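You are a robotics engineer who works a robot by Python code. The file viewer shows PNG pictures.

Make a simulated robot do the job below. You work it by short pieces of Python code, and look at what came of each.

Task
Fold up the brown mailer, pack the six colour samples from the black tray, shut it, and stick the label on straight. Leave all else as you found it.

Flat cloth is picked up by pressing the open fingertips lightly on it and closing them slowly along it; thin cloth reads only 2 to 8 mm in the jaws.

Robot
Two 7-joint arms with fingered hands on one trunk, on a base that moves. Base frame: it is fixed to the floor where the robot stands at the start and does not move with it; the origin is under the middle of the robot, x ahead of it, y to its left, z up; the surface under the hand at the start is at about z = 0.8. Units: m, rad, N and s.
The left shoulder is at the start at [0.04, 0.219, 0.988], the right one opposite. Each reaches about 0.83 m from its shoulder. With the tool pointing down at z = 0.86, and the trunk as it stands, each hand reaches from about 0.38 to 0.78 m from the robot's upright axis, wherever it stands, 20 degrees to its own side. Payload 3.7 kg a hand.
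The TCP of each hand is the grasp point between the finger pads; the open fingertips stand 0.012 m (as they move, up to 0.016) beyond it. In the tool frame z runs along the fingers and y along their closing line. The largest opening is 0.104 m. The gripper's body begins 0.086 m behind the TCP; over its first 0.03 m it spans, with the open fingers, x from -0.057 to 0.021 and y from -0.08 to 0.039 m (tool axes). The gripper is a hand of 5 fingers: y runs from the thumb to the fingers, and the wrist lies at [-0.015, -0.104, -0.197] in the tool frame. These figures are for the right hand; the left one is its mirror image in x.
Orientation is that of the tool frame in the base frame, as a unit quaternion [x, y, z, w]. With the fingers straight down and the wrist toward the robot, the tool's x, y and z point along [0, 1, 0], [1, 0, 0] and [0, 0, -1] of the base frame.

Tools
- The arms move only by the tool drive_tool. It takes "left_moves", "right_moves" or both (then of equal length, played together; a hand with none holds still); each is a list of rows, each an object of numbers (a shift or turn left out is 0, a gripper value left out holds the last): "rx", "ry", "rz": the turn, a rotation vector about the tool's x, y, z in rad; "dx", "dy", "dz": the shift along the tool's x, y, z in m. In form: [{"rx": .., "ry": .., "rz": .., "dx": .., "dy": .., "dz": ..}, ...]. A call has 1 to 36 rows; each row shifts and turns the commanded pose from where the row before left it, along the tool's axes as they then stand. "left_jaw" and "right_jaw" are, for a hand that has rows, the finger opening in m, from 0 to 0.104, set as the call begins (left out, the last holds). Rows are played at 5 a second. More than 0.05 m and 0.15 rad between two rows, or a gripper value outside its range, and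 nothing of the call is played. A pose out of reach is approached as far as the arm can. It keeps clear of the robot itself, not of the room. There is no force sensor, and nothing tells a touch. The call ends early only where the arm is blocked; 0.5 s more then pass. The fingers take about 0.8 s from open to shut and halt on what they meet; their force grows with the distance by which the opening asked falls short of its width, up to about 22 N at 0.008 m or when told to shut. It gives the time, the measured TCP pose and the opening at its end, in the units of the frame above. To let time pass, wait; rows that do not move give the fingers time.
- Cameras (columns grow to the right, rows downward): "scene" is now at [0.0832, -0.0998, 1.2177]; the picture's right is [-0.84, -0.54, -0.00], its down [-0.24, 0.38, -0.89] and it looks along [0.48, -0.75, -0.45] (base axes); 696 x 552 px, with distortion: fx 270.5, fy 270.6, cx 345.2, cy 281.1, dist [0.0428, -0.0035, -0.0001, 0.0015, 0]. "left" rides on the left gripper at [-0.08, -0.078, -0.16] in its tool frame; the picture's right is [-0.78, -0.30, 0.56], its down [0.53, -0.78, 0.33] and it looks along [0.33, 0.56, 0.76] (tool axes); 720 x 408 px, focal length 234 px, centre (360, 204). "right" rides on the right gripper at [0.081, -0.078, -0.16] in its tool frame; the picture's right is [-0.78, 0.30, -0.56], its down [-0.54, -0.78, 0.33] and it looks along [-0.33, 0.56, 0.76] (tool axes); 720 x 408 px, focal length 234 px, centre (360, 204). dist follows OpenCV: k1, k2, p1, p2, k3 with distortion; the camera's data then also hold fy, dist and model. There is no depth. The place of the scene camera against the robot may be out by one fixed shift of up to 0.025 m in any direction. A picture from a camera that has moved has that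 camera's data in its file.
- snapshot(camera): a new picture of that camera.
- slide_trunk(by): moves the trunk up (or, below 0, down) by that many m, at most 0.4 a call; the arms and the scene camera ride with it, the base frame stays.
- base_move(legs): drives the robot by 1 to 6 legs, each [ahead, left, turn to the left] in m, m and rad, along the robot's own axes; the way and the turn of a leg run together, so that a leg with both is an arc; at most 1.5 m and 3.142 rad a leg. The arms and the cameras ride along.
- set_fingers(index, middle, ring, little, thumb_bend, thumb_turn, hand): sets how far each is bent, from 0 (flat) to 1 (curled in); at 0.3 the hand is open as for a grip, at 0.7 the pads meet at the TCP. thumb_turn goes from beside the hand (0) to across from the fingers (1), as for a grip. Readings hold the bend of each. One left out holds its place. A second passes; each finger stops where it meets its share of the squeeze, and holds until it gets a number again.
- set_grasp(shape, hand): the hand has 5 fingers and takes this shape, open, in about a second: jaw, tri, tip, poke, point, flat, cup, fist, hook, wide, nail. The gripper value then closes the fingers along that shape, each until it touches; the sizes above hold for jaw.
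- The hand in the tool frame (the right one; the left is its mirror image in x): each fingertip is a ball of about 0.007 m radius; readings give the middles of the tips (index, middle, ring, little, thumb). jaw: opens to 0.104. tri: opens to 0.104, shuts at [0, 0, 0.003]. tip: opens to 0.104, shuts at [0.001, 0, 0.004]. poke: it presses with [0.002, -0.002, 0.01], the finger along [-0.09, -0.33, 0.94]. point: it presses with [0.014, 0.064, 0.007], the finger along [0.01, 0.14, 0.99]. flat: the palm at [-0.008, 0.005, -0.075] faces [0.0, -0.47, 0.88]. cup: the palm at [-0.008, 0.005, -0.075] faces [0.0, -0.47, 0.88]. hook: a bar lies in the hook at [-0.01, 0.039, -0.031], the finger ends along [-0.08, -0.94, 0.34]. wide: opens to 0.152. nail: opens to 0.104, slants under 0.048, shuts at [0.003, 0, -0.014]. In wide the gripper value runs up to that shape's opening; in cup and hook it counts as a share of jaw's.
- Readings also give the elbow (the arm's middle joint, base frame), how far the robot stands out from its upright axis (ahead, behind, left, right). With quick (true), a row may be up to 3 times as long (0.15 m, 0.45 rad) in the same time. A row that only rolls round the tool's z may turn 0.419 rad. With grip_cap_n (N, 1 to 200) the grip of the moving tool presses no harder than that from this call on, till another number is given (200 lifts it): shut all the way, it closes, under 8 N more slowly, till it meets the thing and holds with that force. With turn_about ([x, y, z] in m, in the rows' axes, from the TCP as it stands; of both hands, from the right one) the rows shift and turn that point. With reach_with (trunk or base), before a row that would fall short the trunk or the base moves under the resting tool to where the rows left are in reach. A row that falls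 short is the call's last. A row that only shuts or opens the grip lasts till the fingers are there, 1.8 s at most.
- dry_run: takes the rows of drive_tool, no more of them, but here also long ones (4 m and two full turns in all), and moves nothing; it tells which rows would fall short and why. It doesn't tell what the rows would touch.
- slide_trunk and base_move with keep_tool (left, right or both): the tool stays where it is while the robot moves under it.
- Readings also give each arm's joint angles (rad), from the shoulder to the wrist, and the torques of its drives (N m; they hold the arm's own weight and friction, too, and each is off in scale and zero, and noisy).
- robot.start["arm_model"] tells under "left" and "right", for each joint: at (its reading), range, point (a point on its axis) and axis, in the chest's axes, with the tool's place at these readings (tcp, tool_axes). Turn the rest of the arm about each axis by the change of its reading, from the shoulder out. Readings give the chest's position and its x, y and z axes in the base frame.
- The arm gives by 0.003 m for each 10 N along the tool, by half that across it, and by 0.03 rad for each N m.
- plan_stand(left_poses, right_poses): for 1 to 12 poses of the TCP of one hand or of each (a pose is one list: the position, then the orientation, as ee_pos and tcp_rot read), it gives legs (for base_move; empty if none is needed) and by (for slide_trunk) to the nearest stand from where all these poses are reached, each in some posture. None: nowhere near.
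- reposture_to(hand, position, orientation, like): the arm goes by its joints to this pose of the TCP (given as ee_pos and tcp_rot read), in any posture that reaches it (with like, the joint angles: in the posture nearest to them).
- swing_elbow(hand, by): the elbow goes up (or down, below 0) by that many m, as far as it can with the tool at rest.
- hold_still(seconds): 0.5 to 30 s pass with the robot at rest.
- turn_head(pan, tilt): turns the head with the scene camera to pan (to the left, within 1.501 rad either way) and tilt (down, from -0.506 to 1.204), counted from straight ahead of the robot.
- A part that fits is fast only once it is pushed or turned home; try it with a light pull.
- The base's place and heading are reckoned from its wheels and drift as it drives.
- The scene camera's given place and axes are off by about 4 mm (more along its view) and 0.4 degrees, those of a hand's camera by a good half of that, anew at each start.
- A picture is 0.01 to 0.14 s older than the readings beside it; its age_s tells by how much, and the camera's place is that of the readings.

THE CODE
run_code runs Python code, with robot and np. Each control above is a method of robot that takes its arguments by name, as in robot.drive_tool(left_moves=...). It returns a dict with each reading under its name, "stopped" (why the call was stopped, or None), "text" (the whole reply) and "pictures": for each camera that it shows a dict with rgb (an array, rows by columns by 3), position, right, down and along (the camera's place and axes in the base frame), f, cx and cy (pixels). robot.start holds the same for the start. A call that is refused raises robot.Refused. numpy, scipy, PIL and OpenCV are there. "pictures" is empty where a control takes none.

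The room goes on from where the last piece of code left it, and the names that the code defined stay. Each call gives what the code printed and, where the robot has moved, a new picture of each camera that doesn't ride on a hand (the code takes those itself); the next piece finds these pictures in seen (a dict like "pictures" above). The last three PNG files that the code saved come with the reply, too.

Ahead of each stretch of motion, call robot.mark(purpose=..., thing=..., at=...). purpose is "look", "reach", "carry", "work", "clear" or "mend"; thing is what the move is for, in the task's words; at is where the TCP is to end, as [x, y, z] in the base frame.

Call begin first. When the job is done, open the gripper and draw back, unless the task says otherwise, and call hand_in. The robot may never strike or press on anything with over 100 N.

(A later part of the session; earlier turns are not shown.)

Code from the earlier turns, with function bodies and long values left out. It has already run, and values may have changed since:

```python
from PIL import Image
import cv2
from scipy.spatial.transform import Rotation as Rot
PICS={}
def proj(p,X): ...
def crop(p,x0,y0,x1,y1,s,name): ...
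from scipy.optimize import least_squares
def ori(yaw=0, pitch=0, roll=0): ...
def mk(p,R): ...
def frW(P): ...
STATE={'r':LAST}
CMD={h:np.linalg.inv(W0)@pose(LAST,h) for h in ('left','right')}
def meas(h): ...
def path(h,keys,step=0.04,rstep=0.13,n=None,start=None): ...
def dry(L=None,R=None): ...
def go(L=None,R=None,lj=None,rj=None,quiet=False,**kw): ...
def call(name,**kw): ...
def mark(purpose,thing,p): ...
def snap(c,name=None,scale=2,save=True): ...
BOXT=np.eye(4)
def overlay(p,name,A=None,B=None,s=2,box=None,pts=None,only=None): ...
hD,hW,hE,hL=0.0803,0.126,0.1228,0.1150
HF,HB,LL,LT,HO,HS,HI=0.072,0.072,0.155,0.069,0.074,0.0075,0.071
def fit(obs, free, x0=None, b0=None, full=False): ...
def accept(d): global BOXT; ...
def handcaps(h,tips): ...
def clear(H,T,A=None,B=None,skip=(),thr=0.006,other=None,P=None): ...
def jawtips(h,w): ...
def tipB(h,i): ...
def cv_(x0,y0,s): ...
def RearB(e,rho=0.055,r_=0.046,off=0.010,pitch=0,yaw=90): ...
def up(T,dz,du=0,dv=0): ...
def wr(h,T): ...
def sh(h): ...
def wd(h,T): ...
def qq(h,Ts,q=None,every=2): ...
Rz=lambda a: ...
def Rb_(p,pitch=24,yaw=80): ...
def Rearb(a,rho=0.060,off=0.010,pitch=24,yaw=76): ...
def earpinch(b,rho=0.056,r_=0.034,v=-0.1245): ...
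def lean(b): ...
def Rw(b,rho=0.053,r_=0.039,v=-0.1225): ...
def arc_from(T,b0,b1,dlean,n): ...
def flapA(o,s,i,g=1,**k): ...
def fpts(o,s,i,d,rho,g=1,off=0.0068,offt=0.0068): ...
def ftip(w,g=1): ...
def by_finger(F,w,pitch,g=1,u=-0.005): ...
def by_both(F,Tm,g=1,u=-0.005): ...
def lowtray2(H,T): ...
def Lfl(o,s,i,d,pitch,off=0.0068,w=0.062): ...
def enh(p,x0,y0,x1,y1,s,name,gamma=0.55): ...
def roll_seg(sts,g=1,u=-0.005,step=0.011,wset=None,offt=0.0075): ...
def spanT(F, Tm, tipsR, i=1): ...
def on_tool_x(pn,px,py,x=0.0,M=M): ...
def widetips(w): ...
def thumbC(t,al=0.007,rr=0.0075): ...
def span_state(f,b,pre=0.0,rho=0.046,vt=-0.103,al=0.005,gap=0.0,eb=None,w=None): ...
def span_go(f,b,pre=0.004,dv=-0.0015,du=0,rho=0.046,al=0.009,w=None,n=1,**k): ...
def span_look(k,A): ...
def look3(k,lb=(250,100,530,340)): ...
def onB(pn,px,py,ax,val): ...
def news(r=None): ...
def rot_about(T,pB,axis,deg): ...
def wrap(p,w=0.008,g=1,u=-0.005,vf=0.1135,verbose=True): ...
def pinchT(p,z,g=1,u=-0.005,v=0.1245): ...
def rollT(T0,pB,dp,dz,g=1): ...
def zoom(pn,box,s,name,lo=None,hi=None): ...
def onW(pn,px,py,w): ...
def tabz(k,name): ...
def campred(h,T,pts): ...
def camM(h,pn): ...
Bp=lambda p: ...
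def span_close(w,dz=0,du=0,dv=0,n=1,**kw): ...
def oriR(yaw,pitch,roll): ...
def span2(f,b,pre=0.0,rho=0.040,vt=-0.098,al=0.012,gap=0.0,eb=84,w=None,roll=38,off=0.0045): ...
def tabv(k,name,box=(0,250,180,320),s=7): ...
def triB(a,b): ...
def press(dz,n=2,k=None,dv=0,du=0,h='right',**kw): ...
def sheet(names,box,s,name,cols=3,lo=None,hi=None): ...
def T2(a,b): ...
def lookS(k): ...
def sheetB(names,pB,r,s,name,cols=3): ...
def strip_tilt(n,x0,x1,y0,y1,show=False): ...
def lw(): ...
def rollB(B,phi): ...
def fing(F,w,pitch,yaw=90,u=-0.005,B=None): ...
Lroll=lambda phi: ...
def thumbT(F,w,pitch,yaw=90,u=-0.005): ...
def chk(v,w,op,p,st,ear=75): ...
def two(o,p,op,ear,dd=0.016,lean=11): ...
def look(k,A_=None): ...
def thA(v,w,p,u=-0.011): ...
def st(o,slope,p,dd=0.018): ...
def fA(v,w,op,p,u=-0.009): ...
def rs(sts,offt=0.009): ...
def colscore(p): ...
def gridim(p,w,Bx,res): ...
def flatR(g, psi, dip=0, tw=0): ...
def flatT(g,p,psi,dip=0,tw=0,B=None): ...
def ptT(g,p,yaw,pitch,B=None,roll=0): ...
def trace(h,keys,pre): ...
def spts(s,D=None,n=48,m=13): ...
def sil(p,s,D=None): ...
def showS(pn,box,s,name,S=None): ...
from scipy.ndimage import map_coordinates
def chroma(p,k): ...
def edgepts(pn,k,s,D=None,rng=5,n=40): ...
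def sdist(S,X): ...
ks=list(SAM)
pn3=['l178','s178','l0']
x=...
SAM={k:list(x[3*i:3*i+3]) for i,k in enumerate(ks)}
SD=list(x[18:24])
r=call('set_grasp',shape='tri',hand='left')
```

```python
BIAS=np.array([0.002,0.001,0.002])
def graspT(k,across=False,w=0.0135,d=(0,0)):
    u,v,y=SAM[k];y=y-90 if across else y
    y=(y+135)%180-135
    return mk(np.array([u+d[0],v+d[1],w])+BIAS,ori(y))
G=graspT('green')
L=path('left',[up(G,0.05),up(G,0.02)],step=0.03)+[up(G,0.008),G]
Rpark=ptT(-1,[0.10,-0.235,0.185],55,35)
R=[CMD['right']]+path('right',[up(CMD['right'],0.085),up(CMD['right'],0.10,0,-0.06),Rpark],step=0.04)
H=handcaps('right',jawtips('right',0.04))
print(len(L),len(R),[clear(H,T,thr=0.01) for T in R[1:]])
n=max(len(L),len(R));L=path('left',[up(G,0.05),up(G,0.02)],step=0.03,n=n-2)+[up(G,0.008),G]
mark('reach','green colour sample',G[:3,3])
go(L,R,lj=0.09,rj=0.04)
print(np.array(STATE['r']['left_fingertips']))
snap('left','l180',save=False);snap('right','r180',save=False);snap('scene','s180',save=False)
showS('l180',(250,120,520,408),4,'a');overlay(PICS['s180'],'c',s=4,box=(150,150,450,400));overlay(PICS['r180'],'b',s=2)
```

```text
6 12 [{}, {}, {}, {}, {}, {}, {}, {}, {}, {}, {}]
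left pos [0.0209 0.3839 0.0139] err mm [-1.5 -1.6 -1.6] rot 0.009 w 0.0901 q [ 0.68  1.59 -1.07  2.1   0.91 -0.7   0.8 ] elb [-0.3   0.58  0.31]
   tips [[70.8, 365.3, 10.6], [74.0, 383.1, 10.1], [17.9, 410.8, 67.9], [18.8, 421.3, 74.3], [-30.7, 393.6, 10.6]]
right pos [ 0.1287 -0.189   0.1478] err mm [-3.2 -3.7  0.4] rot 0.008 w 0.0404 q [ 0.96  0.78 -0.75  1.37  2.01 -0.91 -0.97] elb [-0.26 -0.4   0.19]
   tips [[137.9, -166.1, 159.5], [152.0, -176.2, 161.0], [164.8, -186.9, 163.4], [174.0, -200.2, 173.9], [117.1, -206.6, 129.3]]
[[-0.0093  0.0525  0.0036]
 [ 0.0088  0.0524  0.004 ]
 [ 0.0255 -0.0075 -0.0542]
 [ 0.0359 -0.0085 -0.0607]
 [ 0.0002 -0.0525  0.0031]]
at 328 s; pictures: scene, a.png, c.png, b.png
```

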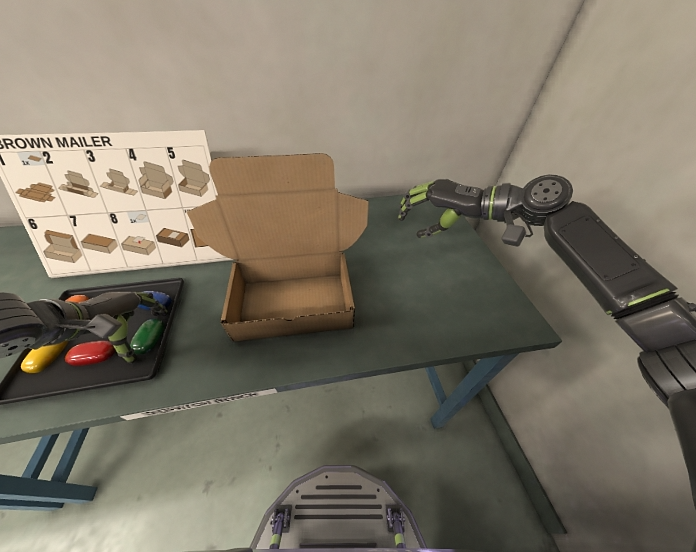

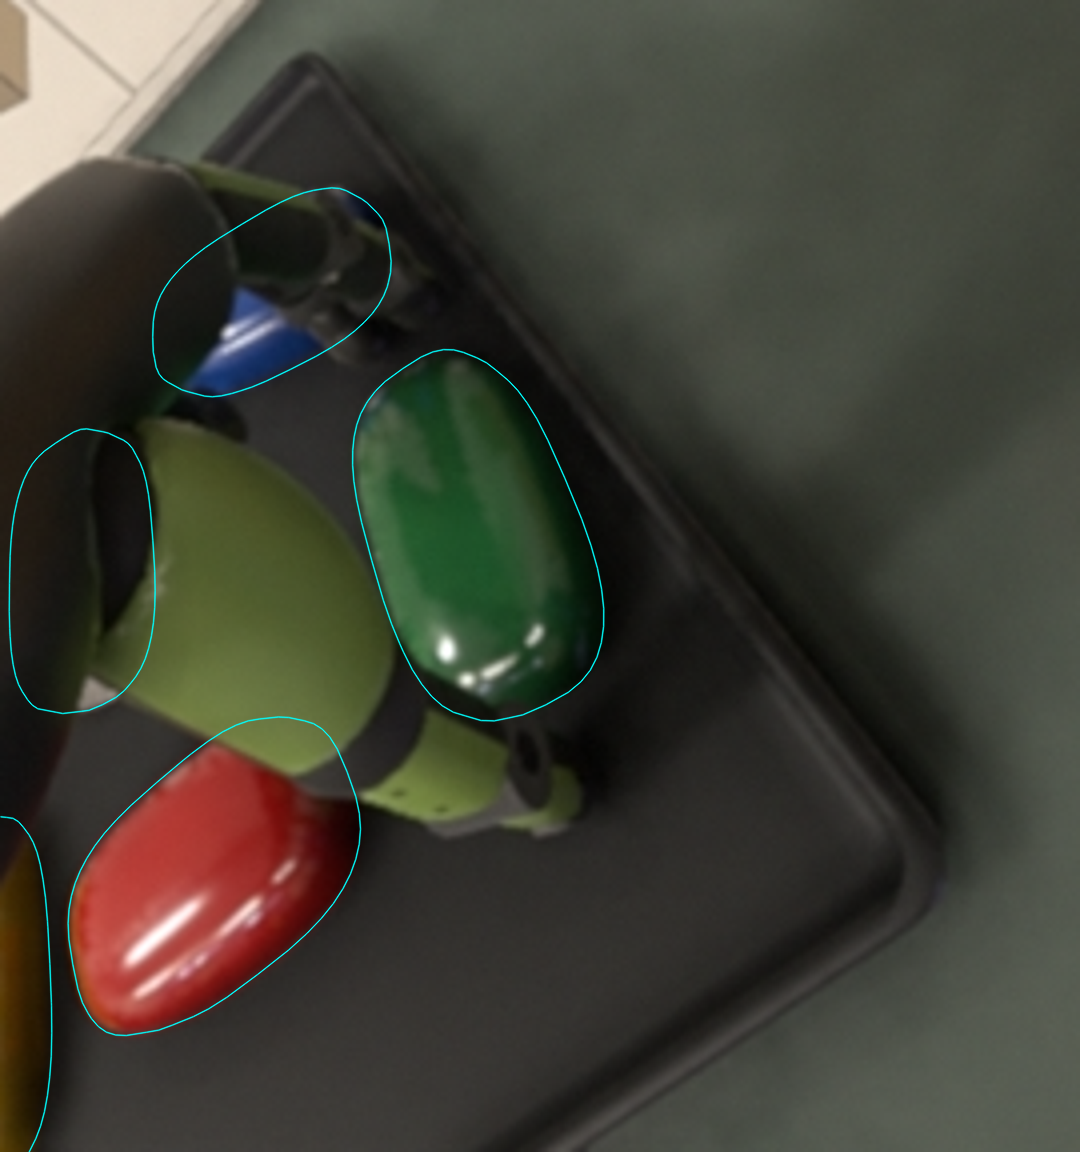

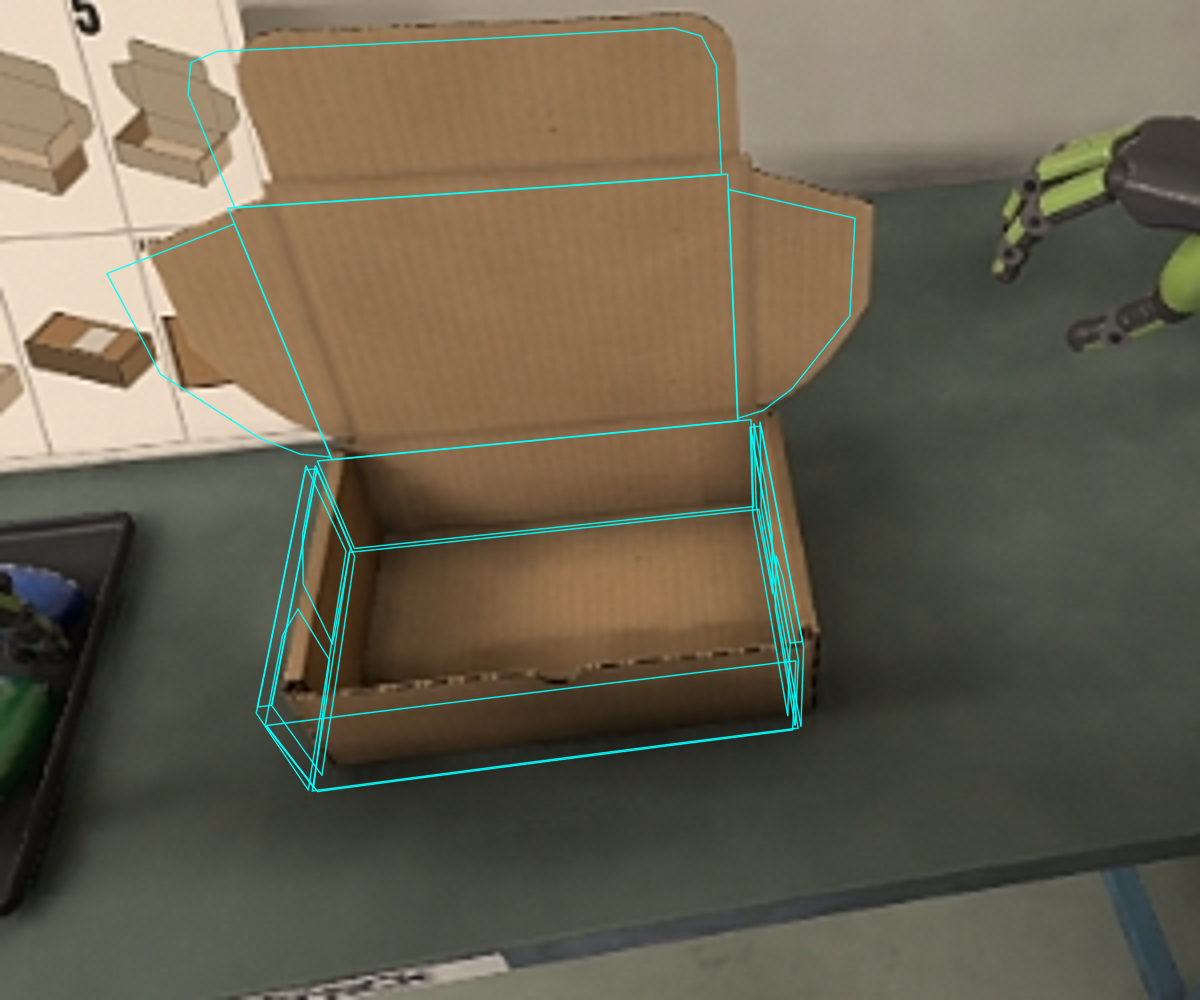

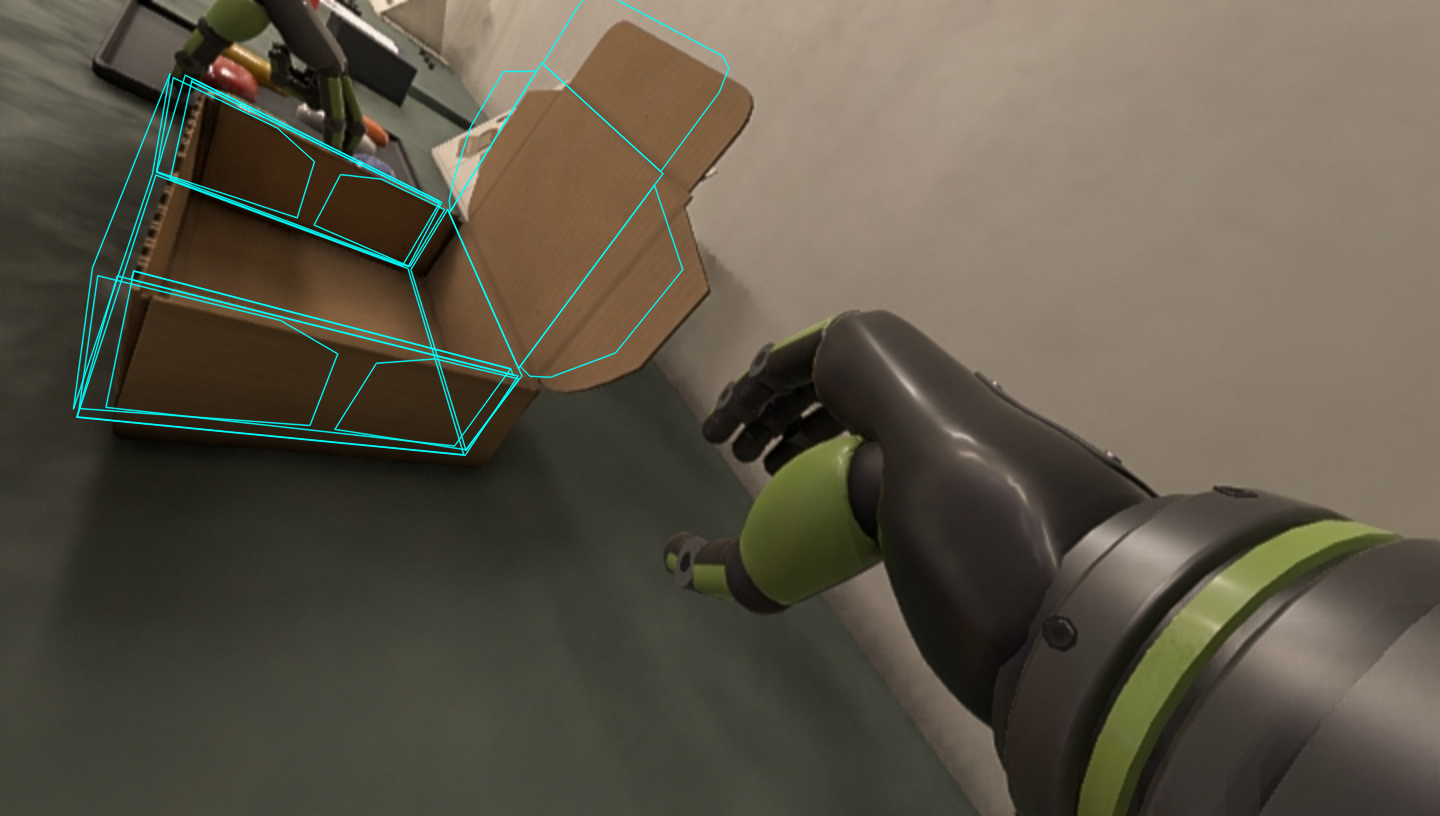

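```python
c=cv_(150,150,4);u1=hD+HB;u2=u1+LL;v1=hW+HO
obs=[('s180','base',(-hD-0.001,hW,0),*c(337,765)),('s180','base',(-hD-0.001,-hW,0),*c(815,708)),
('s180','oL',(-hD,v1+0.001,0),*c(283,685)),('s180','oR',(-hD,-v1-0.001,0),*c(820,630)),('s180','oR',(hD,-v1-0.001,0),*c(776,412)),
('s180','wL',(u1+0.126,hL+0.064),*c(148,247)),('s180','wR',(u1+0.126,-hL-0.064),*c(873,205)),('s180','lid',(u2,hL),*c(265,185)),('s180','lid',(u2,-hL),*c(748,155)),
('r180','base',(-hD,-hW-0.001,0),114,432),('r180','base',(hD,-hW-0.001,0),483,465),('r180','oR',(-hD,-v1-0.001,0),153,297),('r180','wR',(u1+0.126,-hL-0.064),709,290),('r180','lid',(u2,-hL),693,193)]
d=fit(obs,['u','v','yaw','lid']);accept(d)
overlay(PICS['s180'],'c',s=4,box=(150,150,450,400));overlay(PICS['r180'],'b',s=4,box=(30,0,400,250))
```

```text
{'u': 0.0627, 'v': 0.09, 'yaw': -1.1167, 'lid': -1.8557} res [-1.1 -0.3 -1.4  0.8 -1.9 -1.1 -0.3 -1.2  0.6 -1.6 -1.2 -0.3 -0.4 -1.
 -0.9 -0.7 -0.3 -0.1 -1.9  2.7 -1.1  2.5  1.3  0.2 -0.4  0.5 -2.2  1.7]
at 328 s; pictures: c.png, b.png
```

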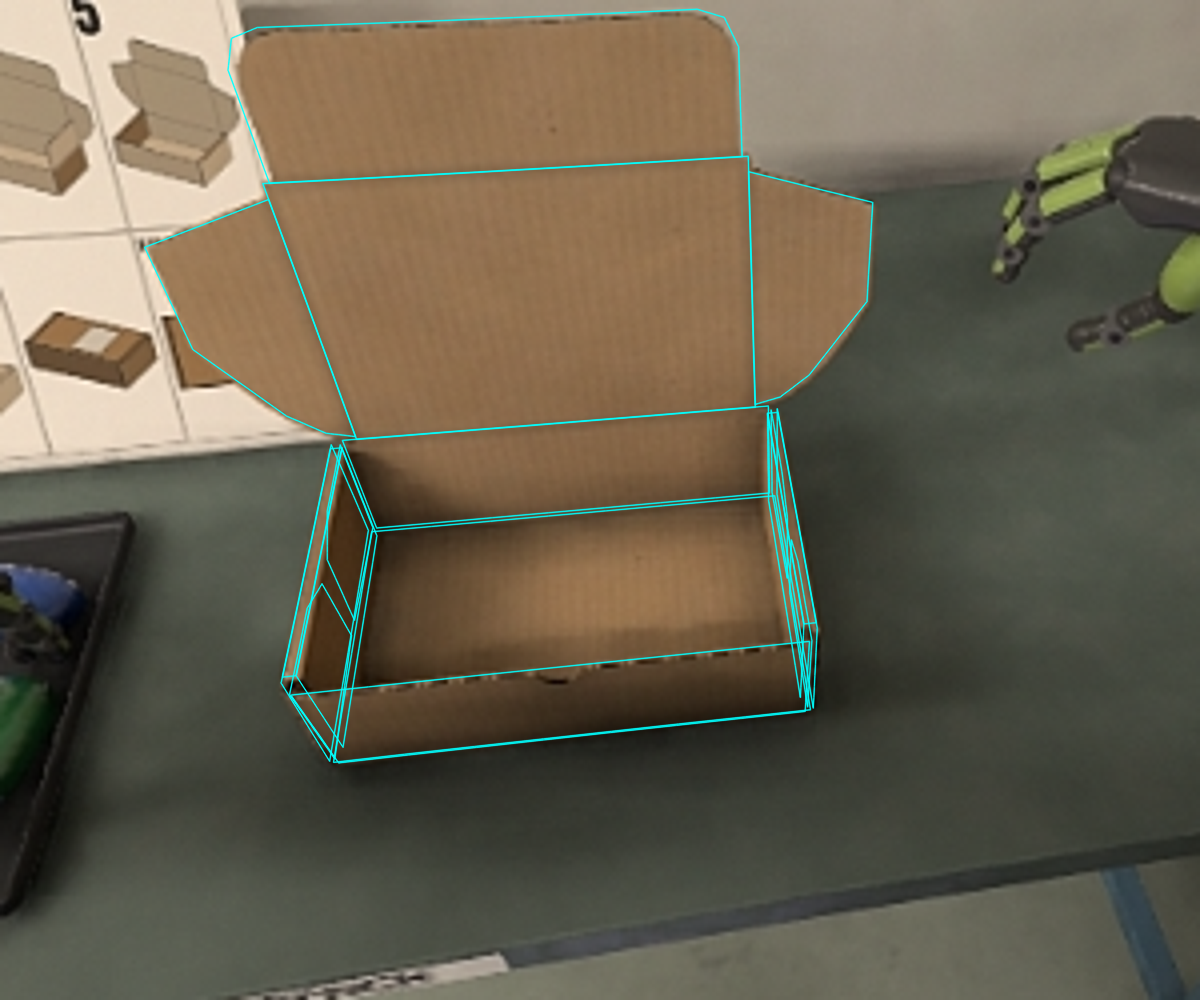

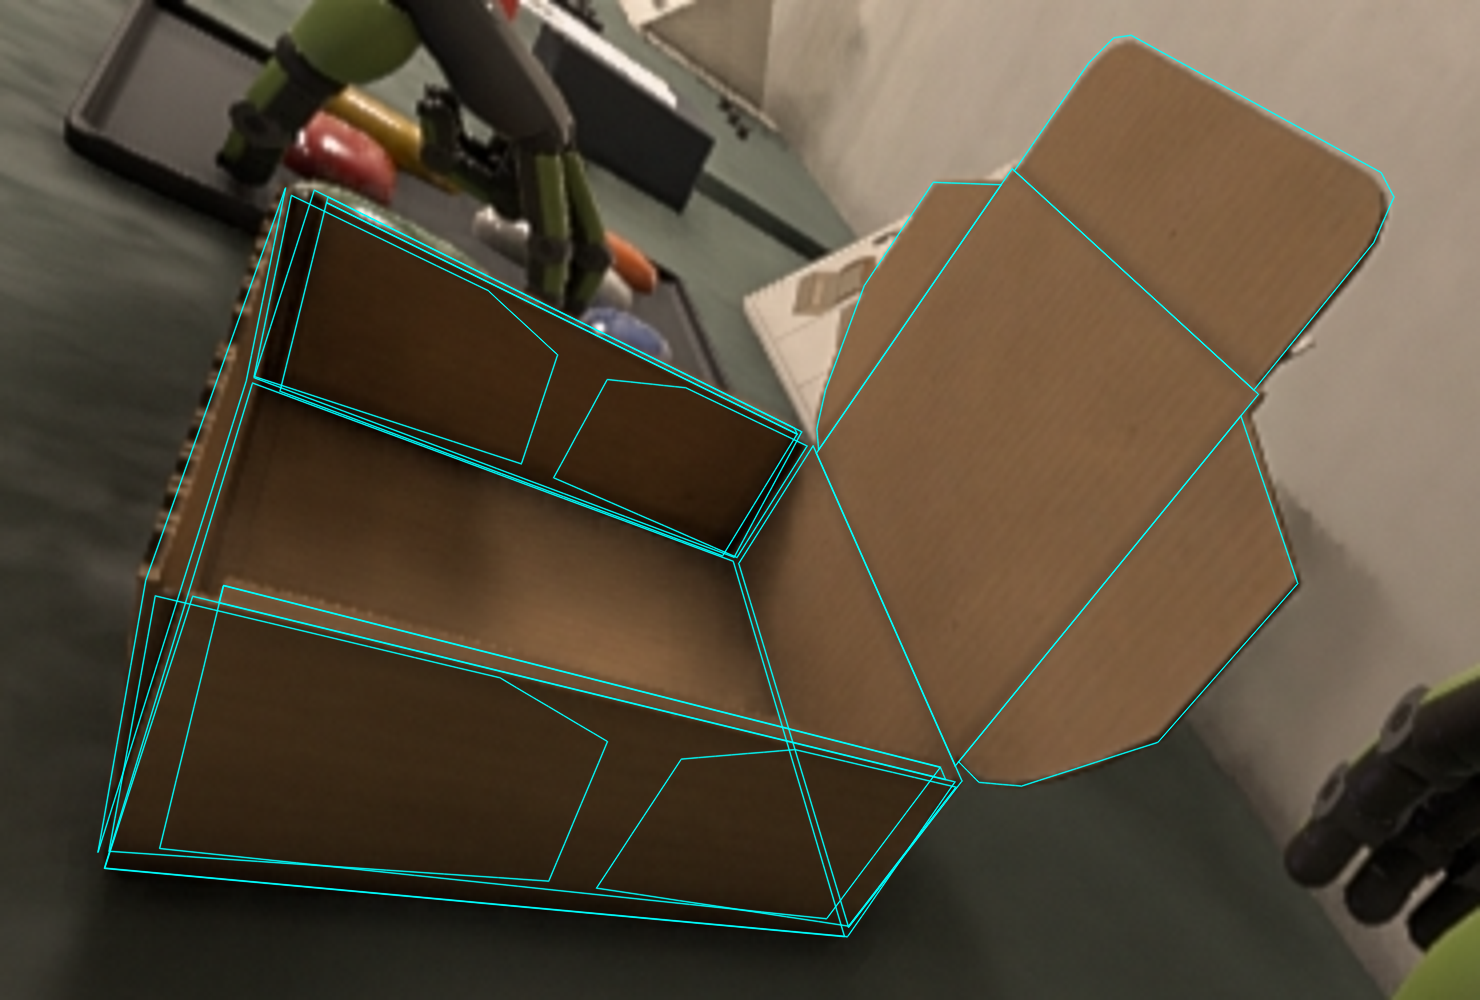

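```python
TRI=np.array(STATE['r']['left_fingertips']);HT=handcaps('left',TRI)
WZ=0.0135
def placeT(u,v,yaw=-90,dz=0):return up(BOXT@mk([u,v,WZ+0.0015+0.002+dz],ori(yaw)),BIAS[2],BIAS[0],BIAS[1])
def over(A,B,h=0.108):
    # flowing arc from A up, across and down to B
    Ra=Rot.from_matrix(A[:3,:3]);dR=(Ra.inv()*Rot.from_matrix(B[:3,:3])).as_rotvec()
    def K(s,z,sr):return mk(np.r_[A[:2,3]+(B[:2,3]-A[:2,3])*s,z],(Ra*Rot.from_rotvec(dR*sr)).as_matrix())
    return K
def carry_rows(P,slide=0):
    A=CMD['left'];K=over(A,P)
    keys=[K(0,A[2,3]+0.03,0),K(0.08,0.075,0.12),K(0.3,0.108,0.38),K(0.9,0.108,0.9),K(1,0.085,1),up(P,0.022)]
    L=[up(A,0.01)]+path('left',keys,start=up(A,0.01),step=0.045,rstep=0.14)+[up(P,0.008)]
    if slide:
        d=BOXT[:3,0]*slide;n=int(np.ceil(slide/0.012));L+=[up(P,0.002)]+[up(P,0.002*(i<n),d[0]*i/n,d[1]*i/n) for i in range(1,n+1)]
    else:L+=[P]
    return L
def chkL(L,thr=0.004):
    out={}
    for i,T in enumerate(L):
        for k,v in clear(HT,up(T,-BIAS[2],-BIAS[0],-BIAS[1]),thr=thr).items():
            if not k.endswith(('base','table')):out[k]=min(out.get(k,(99,0)),(v,i))
    return out
def grip(cap=10):
    go(L=[CMD['left']],lj=0.0,grip_cap_n=cap,quiet=True);r=STATE['r'];t=np.array(r['left_fingertips'])
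    print('grip',r['left_gripper_width'],t[[0,1,4]].round(4).tolist(),r['clock']);return r['left_gripper_width']
P=placeT(0.015,0.052);L=carry_rows(P);print(len(L),chkL(L))
dry(L)
```

```text
15 {}
every row is in reach
left fingertips at the last pose, as now bent (base frame): [[0.47, -0.492, 0.816], [0.488, -0.497, 0.816], [0.518, -0.444, 0.874], [0.529, -0.445, 0.88], [0.506, -0.393, 0.816]]
at 328 s; pictures: scene
```

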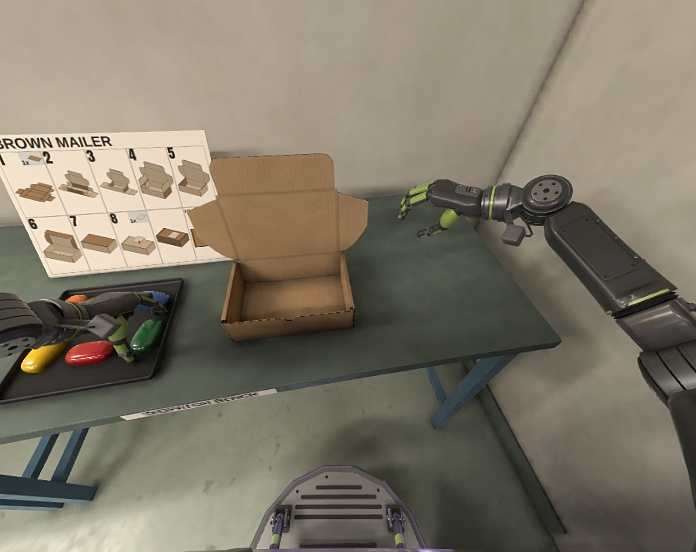

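```python
w=grip()
if 0.066<w<0.084:
    P=placeT(0.018,0.052);L=carry_rows(P);mark('carry','green colour sample',P[:3,3]);go(L)
    print([np.round(tipB('left',i)*1e3,1) for i in (0,1,4)])
def look3_(k):
    snap('left',f'l{k}',save=False);snap('right',f'r{k}',save=False);snap('scene',f's{k}',save=False)
    overlay(PICS[f'l{k}'],'a',s=3,box=(160,40,560,400),only=['base']);overlay(PICS[f's{k}'],'c',s=4,box=(0,200,380,410),only=['base'])
look3_(181)
```

```text
grip 0.0658 [[-0.0091, 0.0402, 0.004], [0.0085, 0.0408, 0.0039], [0.0002, -0.0408, 0.0023]] 329.5
at 330 s; pictures: scene, a.png, c.png
```

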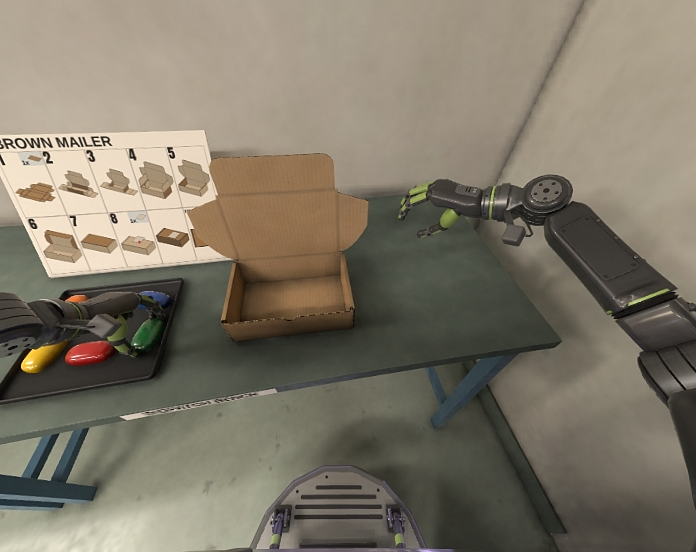

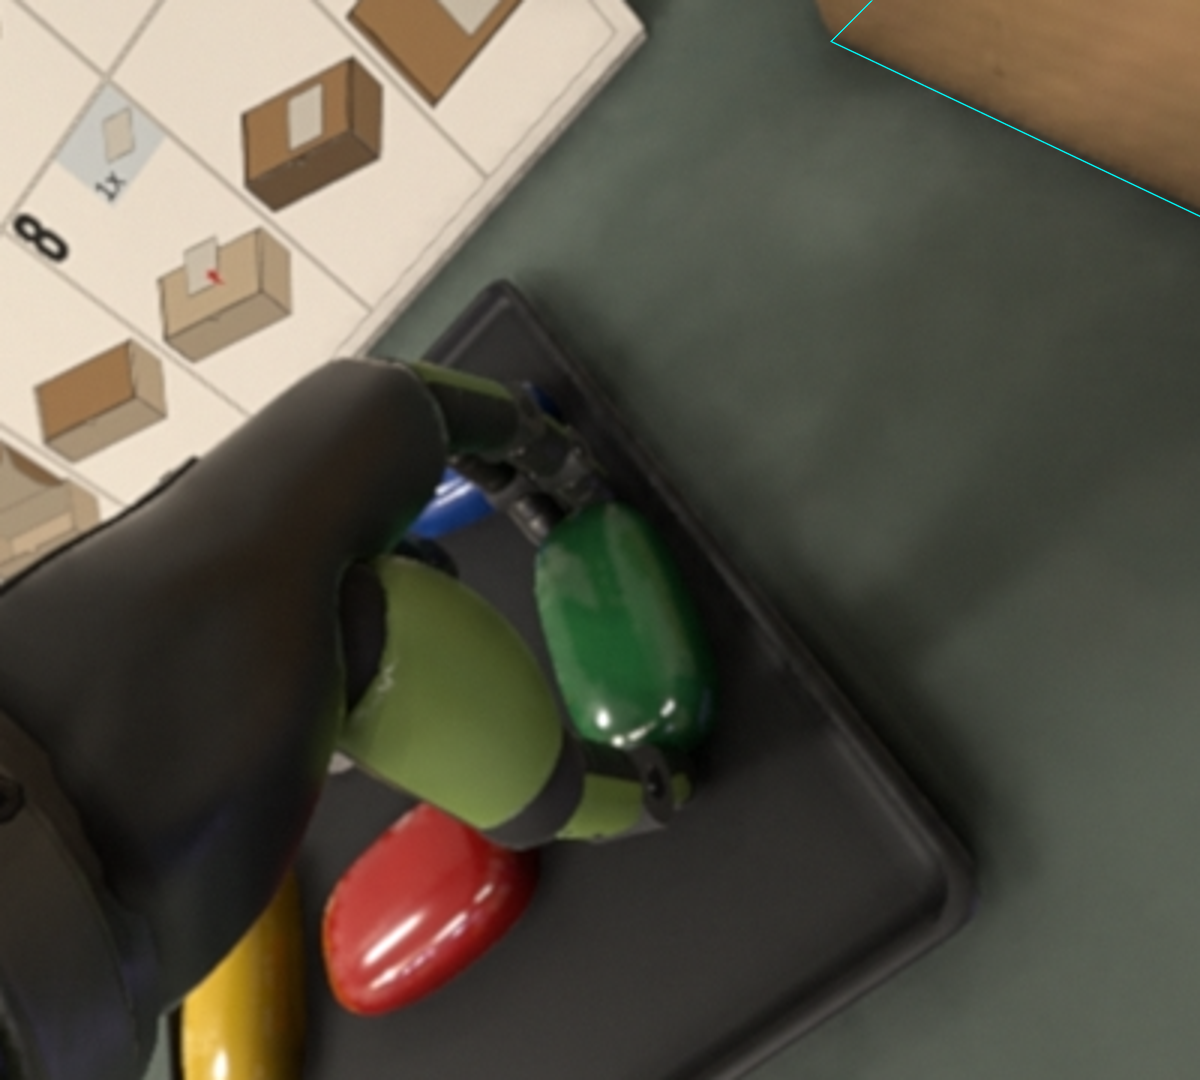

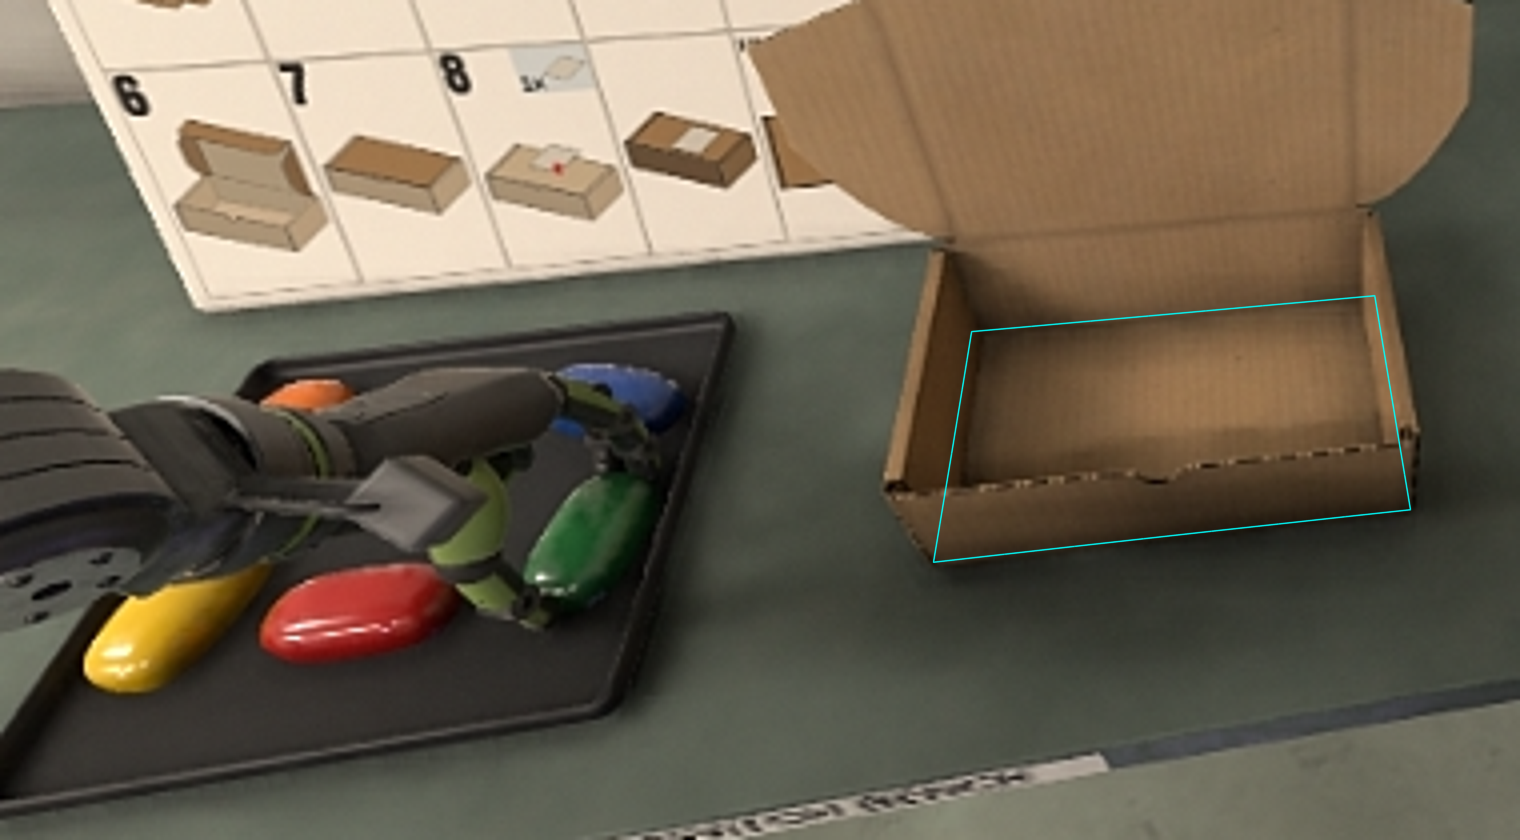

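```python
P=placeT(0.018,0.052);L=carry_rows(P);mark('carry','green colour sample',P[:3,3]);go(L)
print([np.round(tipB('left',i)*1e3,1) for i in (0,1,4)])
look3_(182)
```

```text
left pos [0.0821 0.1412 0.0162] err mm [-1.6 -1.3 -1.3] rot 0.012 w 0.0659 q [ 1.02  0.75 -1.05  1.51  1.65 -1.21 -0.88] elb [-0.12  0.44  0.2 ]
   tips [[72.3, 101.2, 12.5], [90.4, 102.4, 12.7], [106.6, 145.3, 81.9], [118.0, 147.2, 87.3], [84.0, 183.4, 13.5]]
[array([ 9.4, 11.4, 14. ]), array([27.4, 12.9, 14.2]), array([19.4, 93.8, 15. ])]
at 333 s; pictures: scene, a.png, c.png
```

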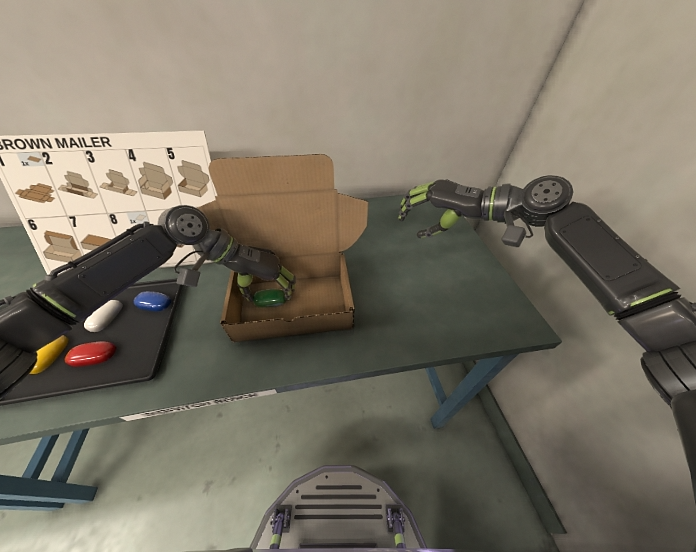

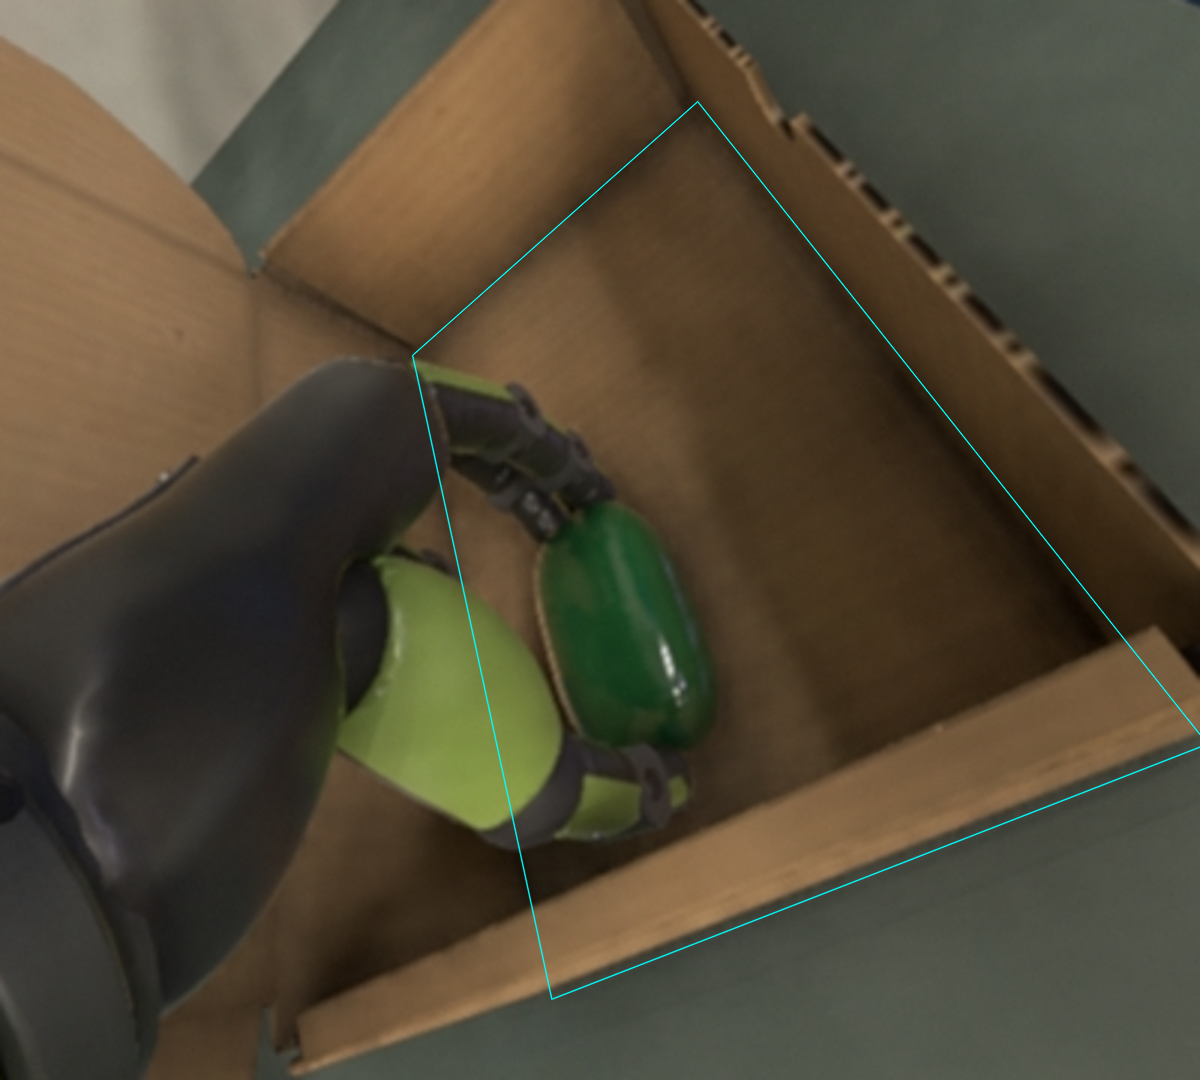

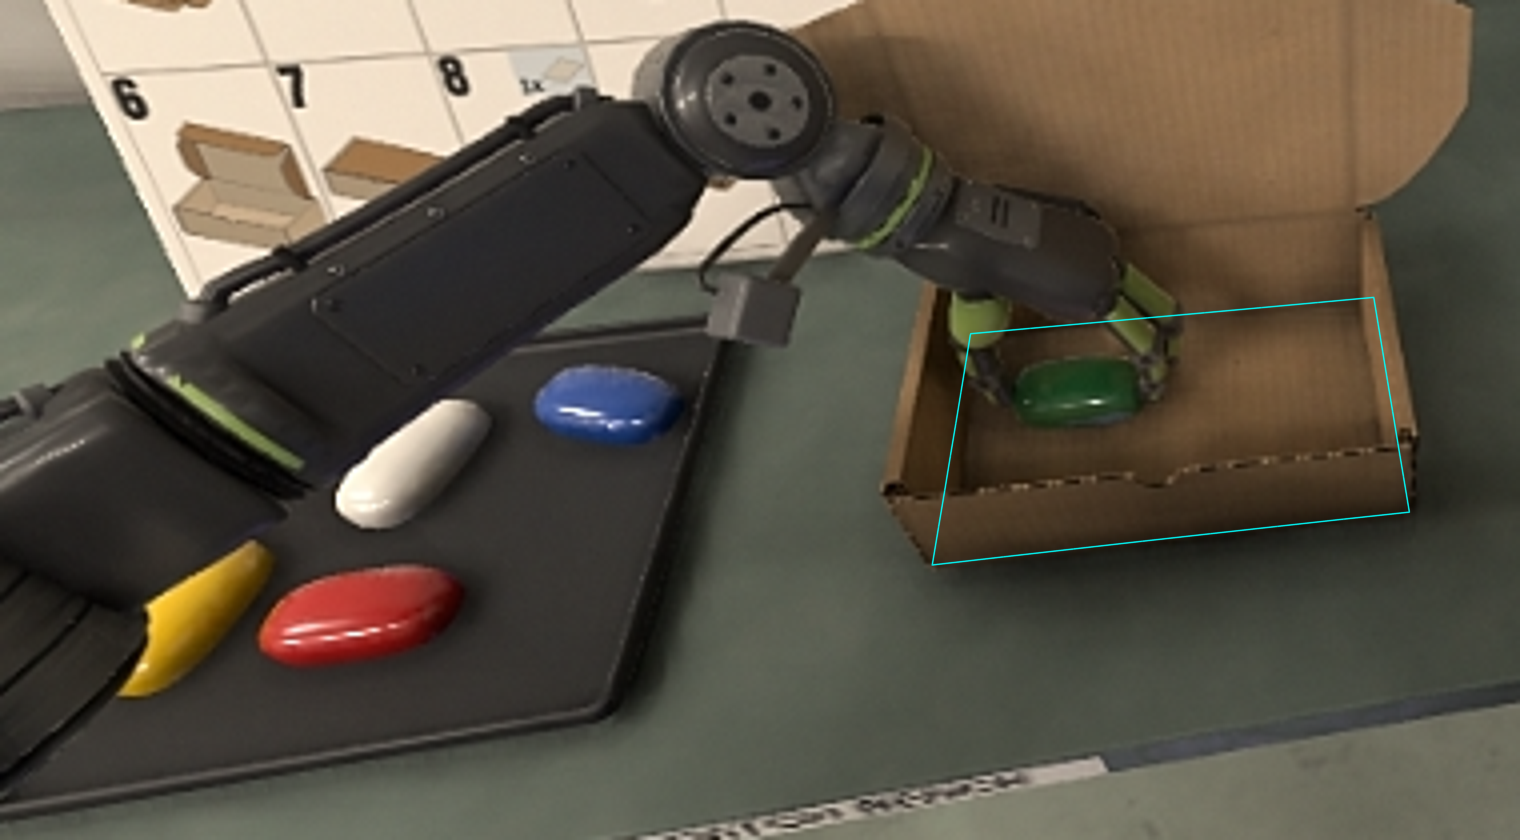

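```python
def back_rows(G):
    A=CMD['left'];K=over(A,G)
    keys=[K(0,0.085,0),K(0.1,0.104,0.1),K(0.55,0.100,0.65),K(0.92,0.065,0.95),up(G,0.035),up(G,0.02)]
    return [A,up(A,0.012)]+path('left',keys,start=up(A,0.012),step=0.045,rstep=0.14)+[up(G,0.008),G]
G=graspT('red');L=back_rows(G);print(len(L),chkL(L))
mark('reach','red colour sample',G[:3,3]);go(L,lj=0.084)
SD[0]=0.0372;SD[1]=0.021
snap('left','l183',save=False);snap('scene','s183',save=False)
showS('l183',(250,120,520,408),3,'a');overlay(PICS['s183'],'c',s=4,box=(0,200,380,410),only=['base'])
```

```text
14 {}
left pos [0.0003 0.4771 0.014 ] err mm [ 0.9  0.1 -1.5] rot 0.013 w 0.0841 q [ 0.68  1.43 -0.89  1.35  2.18 -1.37 -1.69] elb [-0.27  0.57  0.28]
   tips [[-8.4, 428.4, 10.5], [9.3, 428.1, 11.3], [24.6, 485.0, 70.0], [35.6, 485.8, 75.9], [0.2, 528.0, 10.5]]
at 337 s; pictures: scene, a.png, c.png
```

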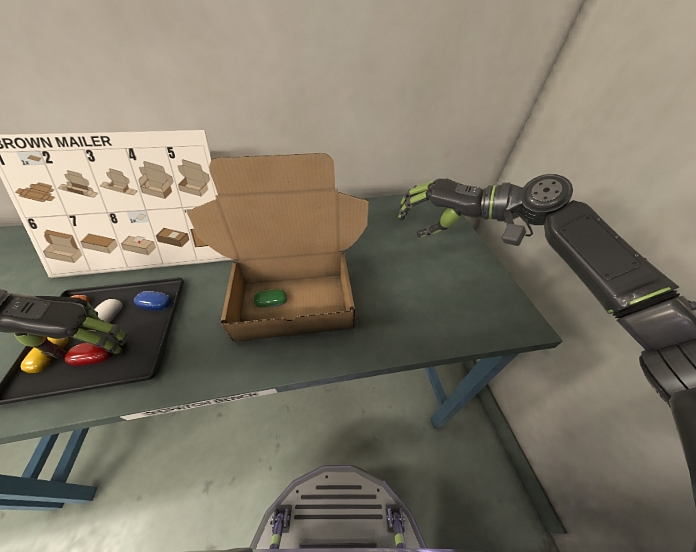

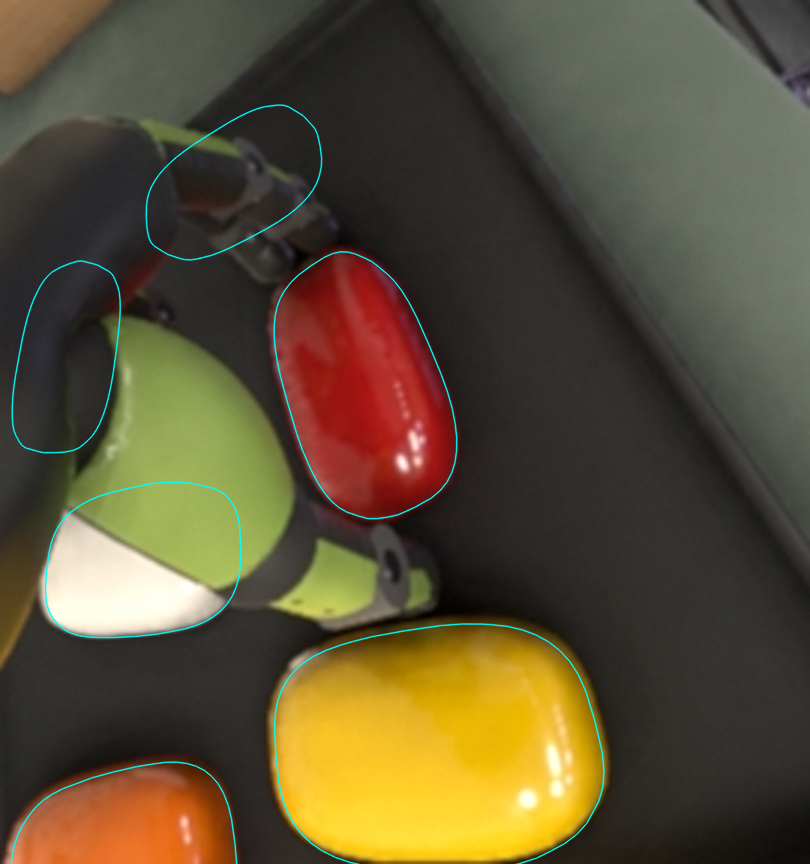

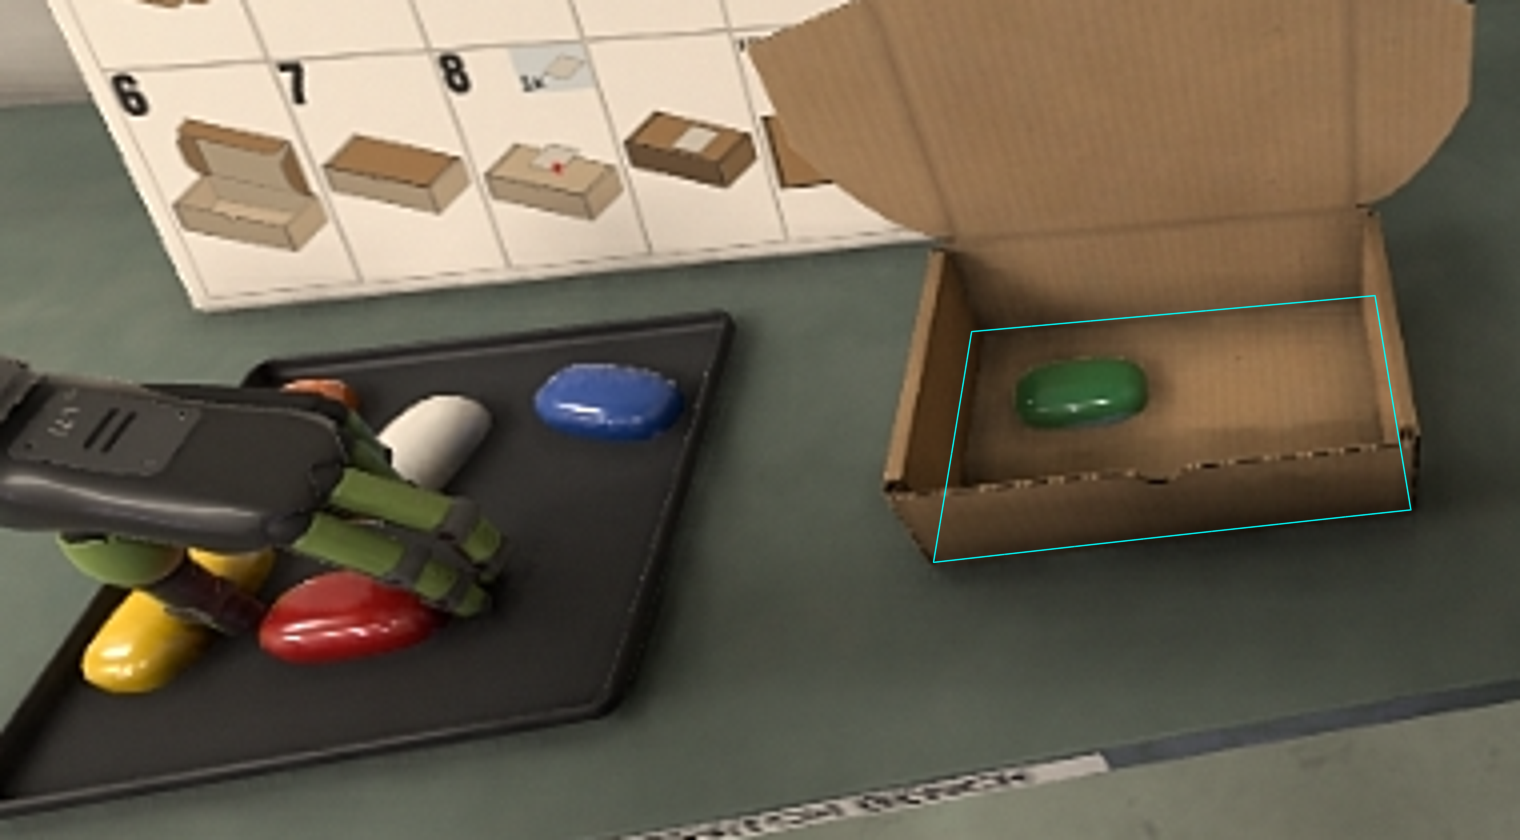

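```python
def grip(cap=10,target=None):
    T=CMD['left']
    if target is not None:
        e=np.array(target[:2])-meas('left')[:2,3];T=up(T,0,*e) if np.linalg.norm(e)>0.0015 else T
    go(L=[T],lj=0.0,grip_cap_n=cap,quiet=True);r=STATE['r'];t=np.array(r['left_fingertips'])
    print('grip',r['left_gripper_width'],t[[0,1,4]].round(4).tolist(),r['clock']);return r['left_gripper_width']
w=grip(target=SAM['red'])
if 0.062<w<0.08:
    P=placeT(-0.030,0.052);L=carry_rows(P,slide=0.040);print(chkL(L));mark('carry','red colour sample',L[-1][:3,3]);go(L)
    print([np.round(tipB('left',i)*1e3,1) for i in (0,1,4)])
look3_(184)
```

```text
grip 0.0711 [[-0.0091, 0.0415, 0.0041], [0.0089, 0.0433, 0.004], [0.0, -0.0442, 0.0027]] 337.4
{}
left pos [0.0735 0.1422 0.0165] err mm [-2.2 -0.6 -1. ] rot 0.008 w 0.0653 q [ 1.    0.76 -1.03  1.54  1.64 -1.22 -0.86] elb [-0.13  0.44  0.19]
   tips [[64.0, 102.1, 13.4], [82.3, 101.3, 12.9], [98.6, 147.2, 81.5], [110.1, 147.3, 85.9], [73.9, 183.4, 13.2]]
[array([ 1. , 12.2, 14.9]), array([19.3, 11.7, 14.4]), array([ 9.4, 93.6, 14.7])]
at 341 s; pictures: scene, a.png, c.png
```

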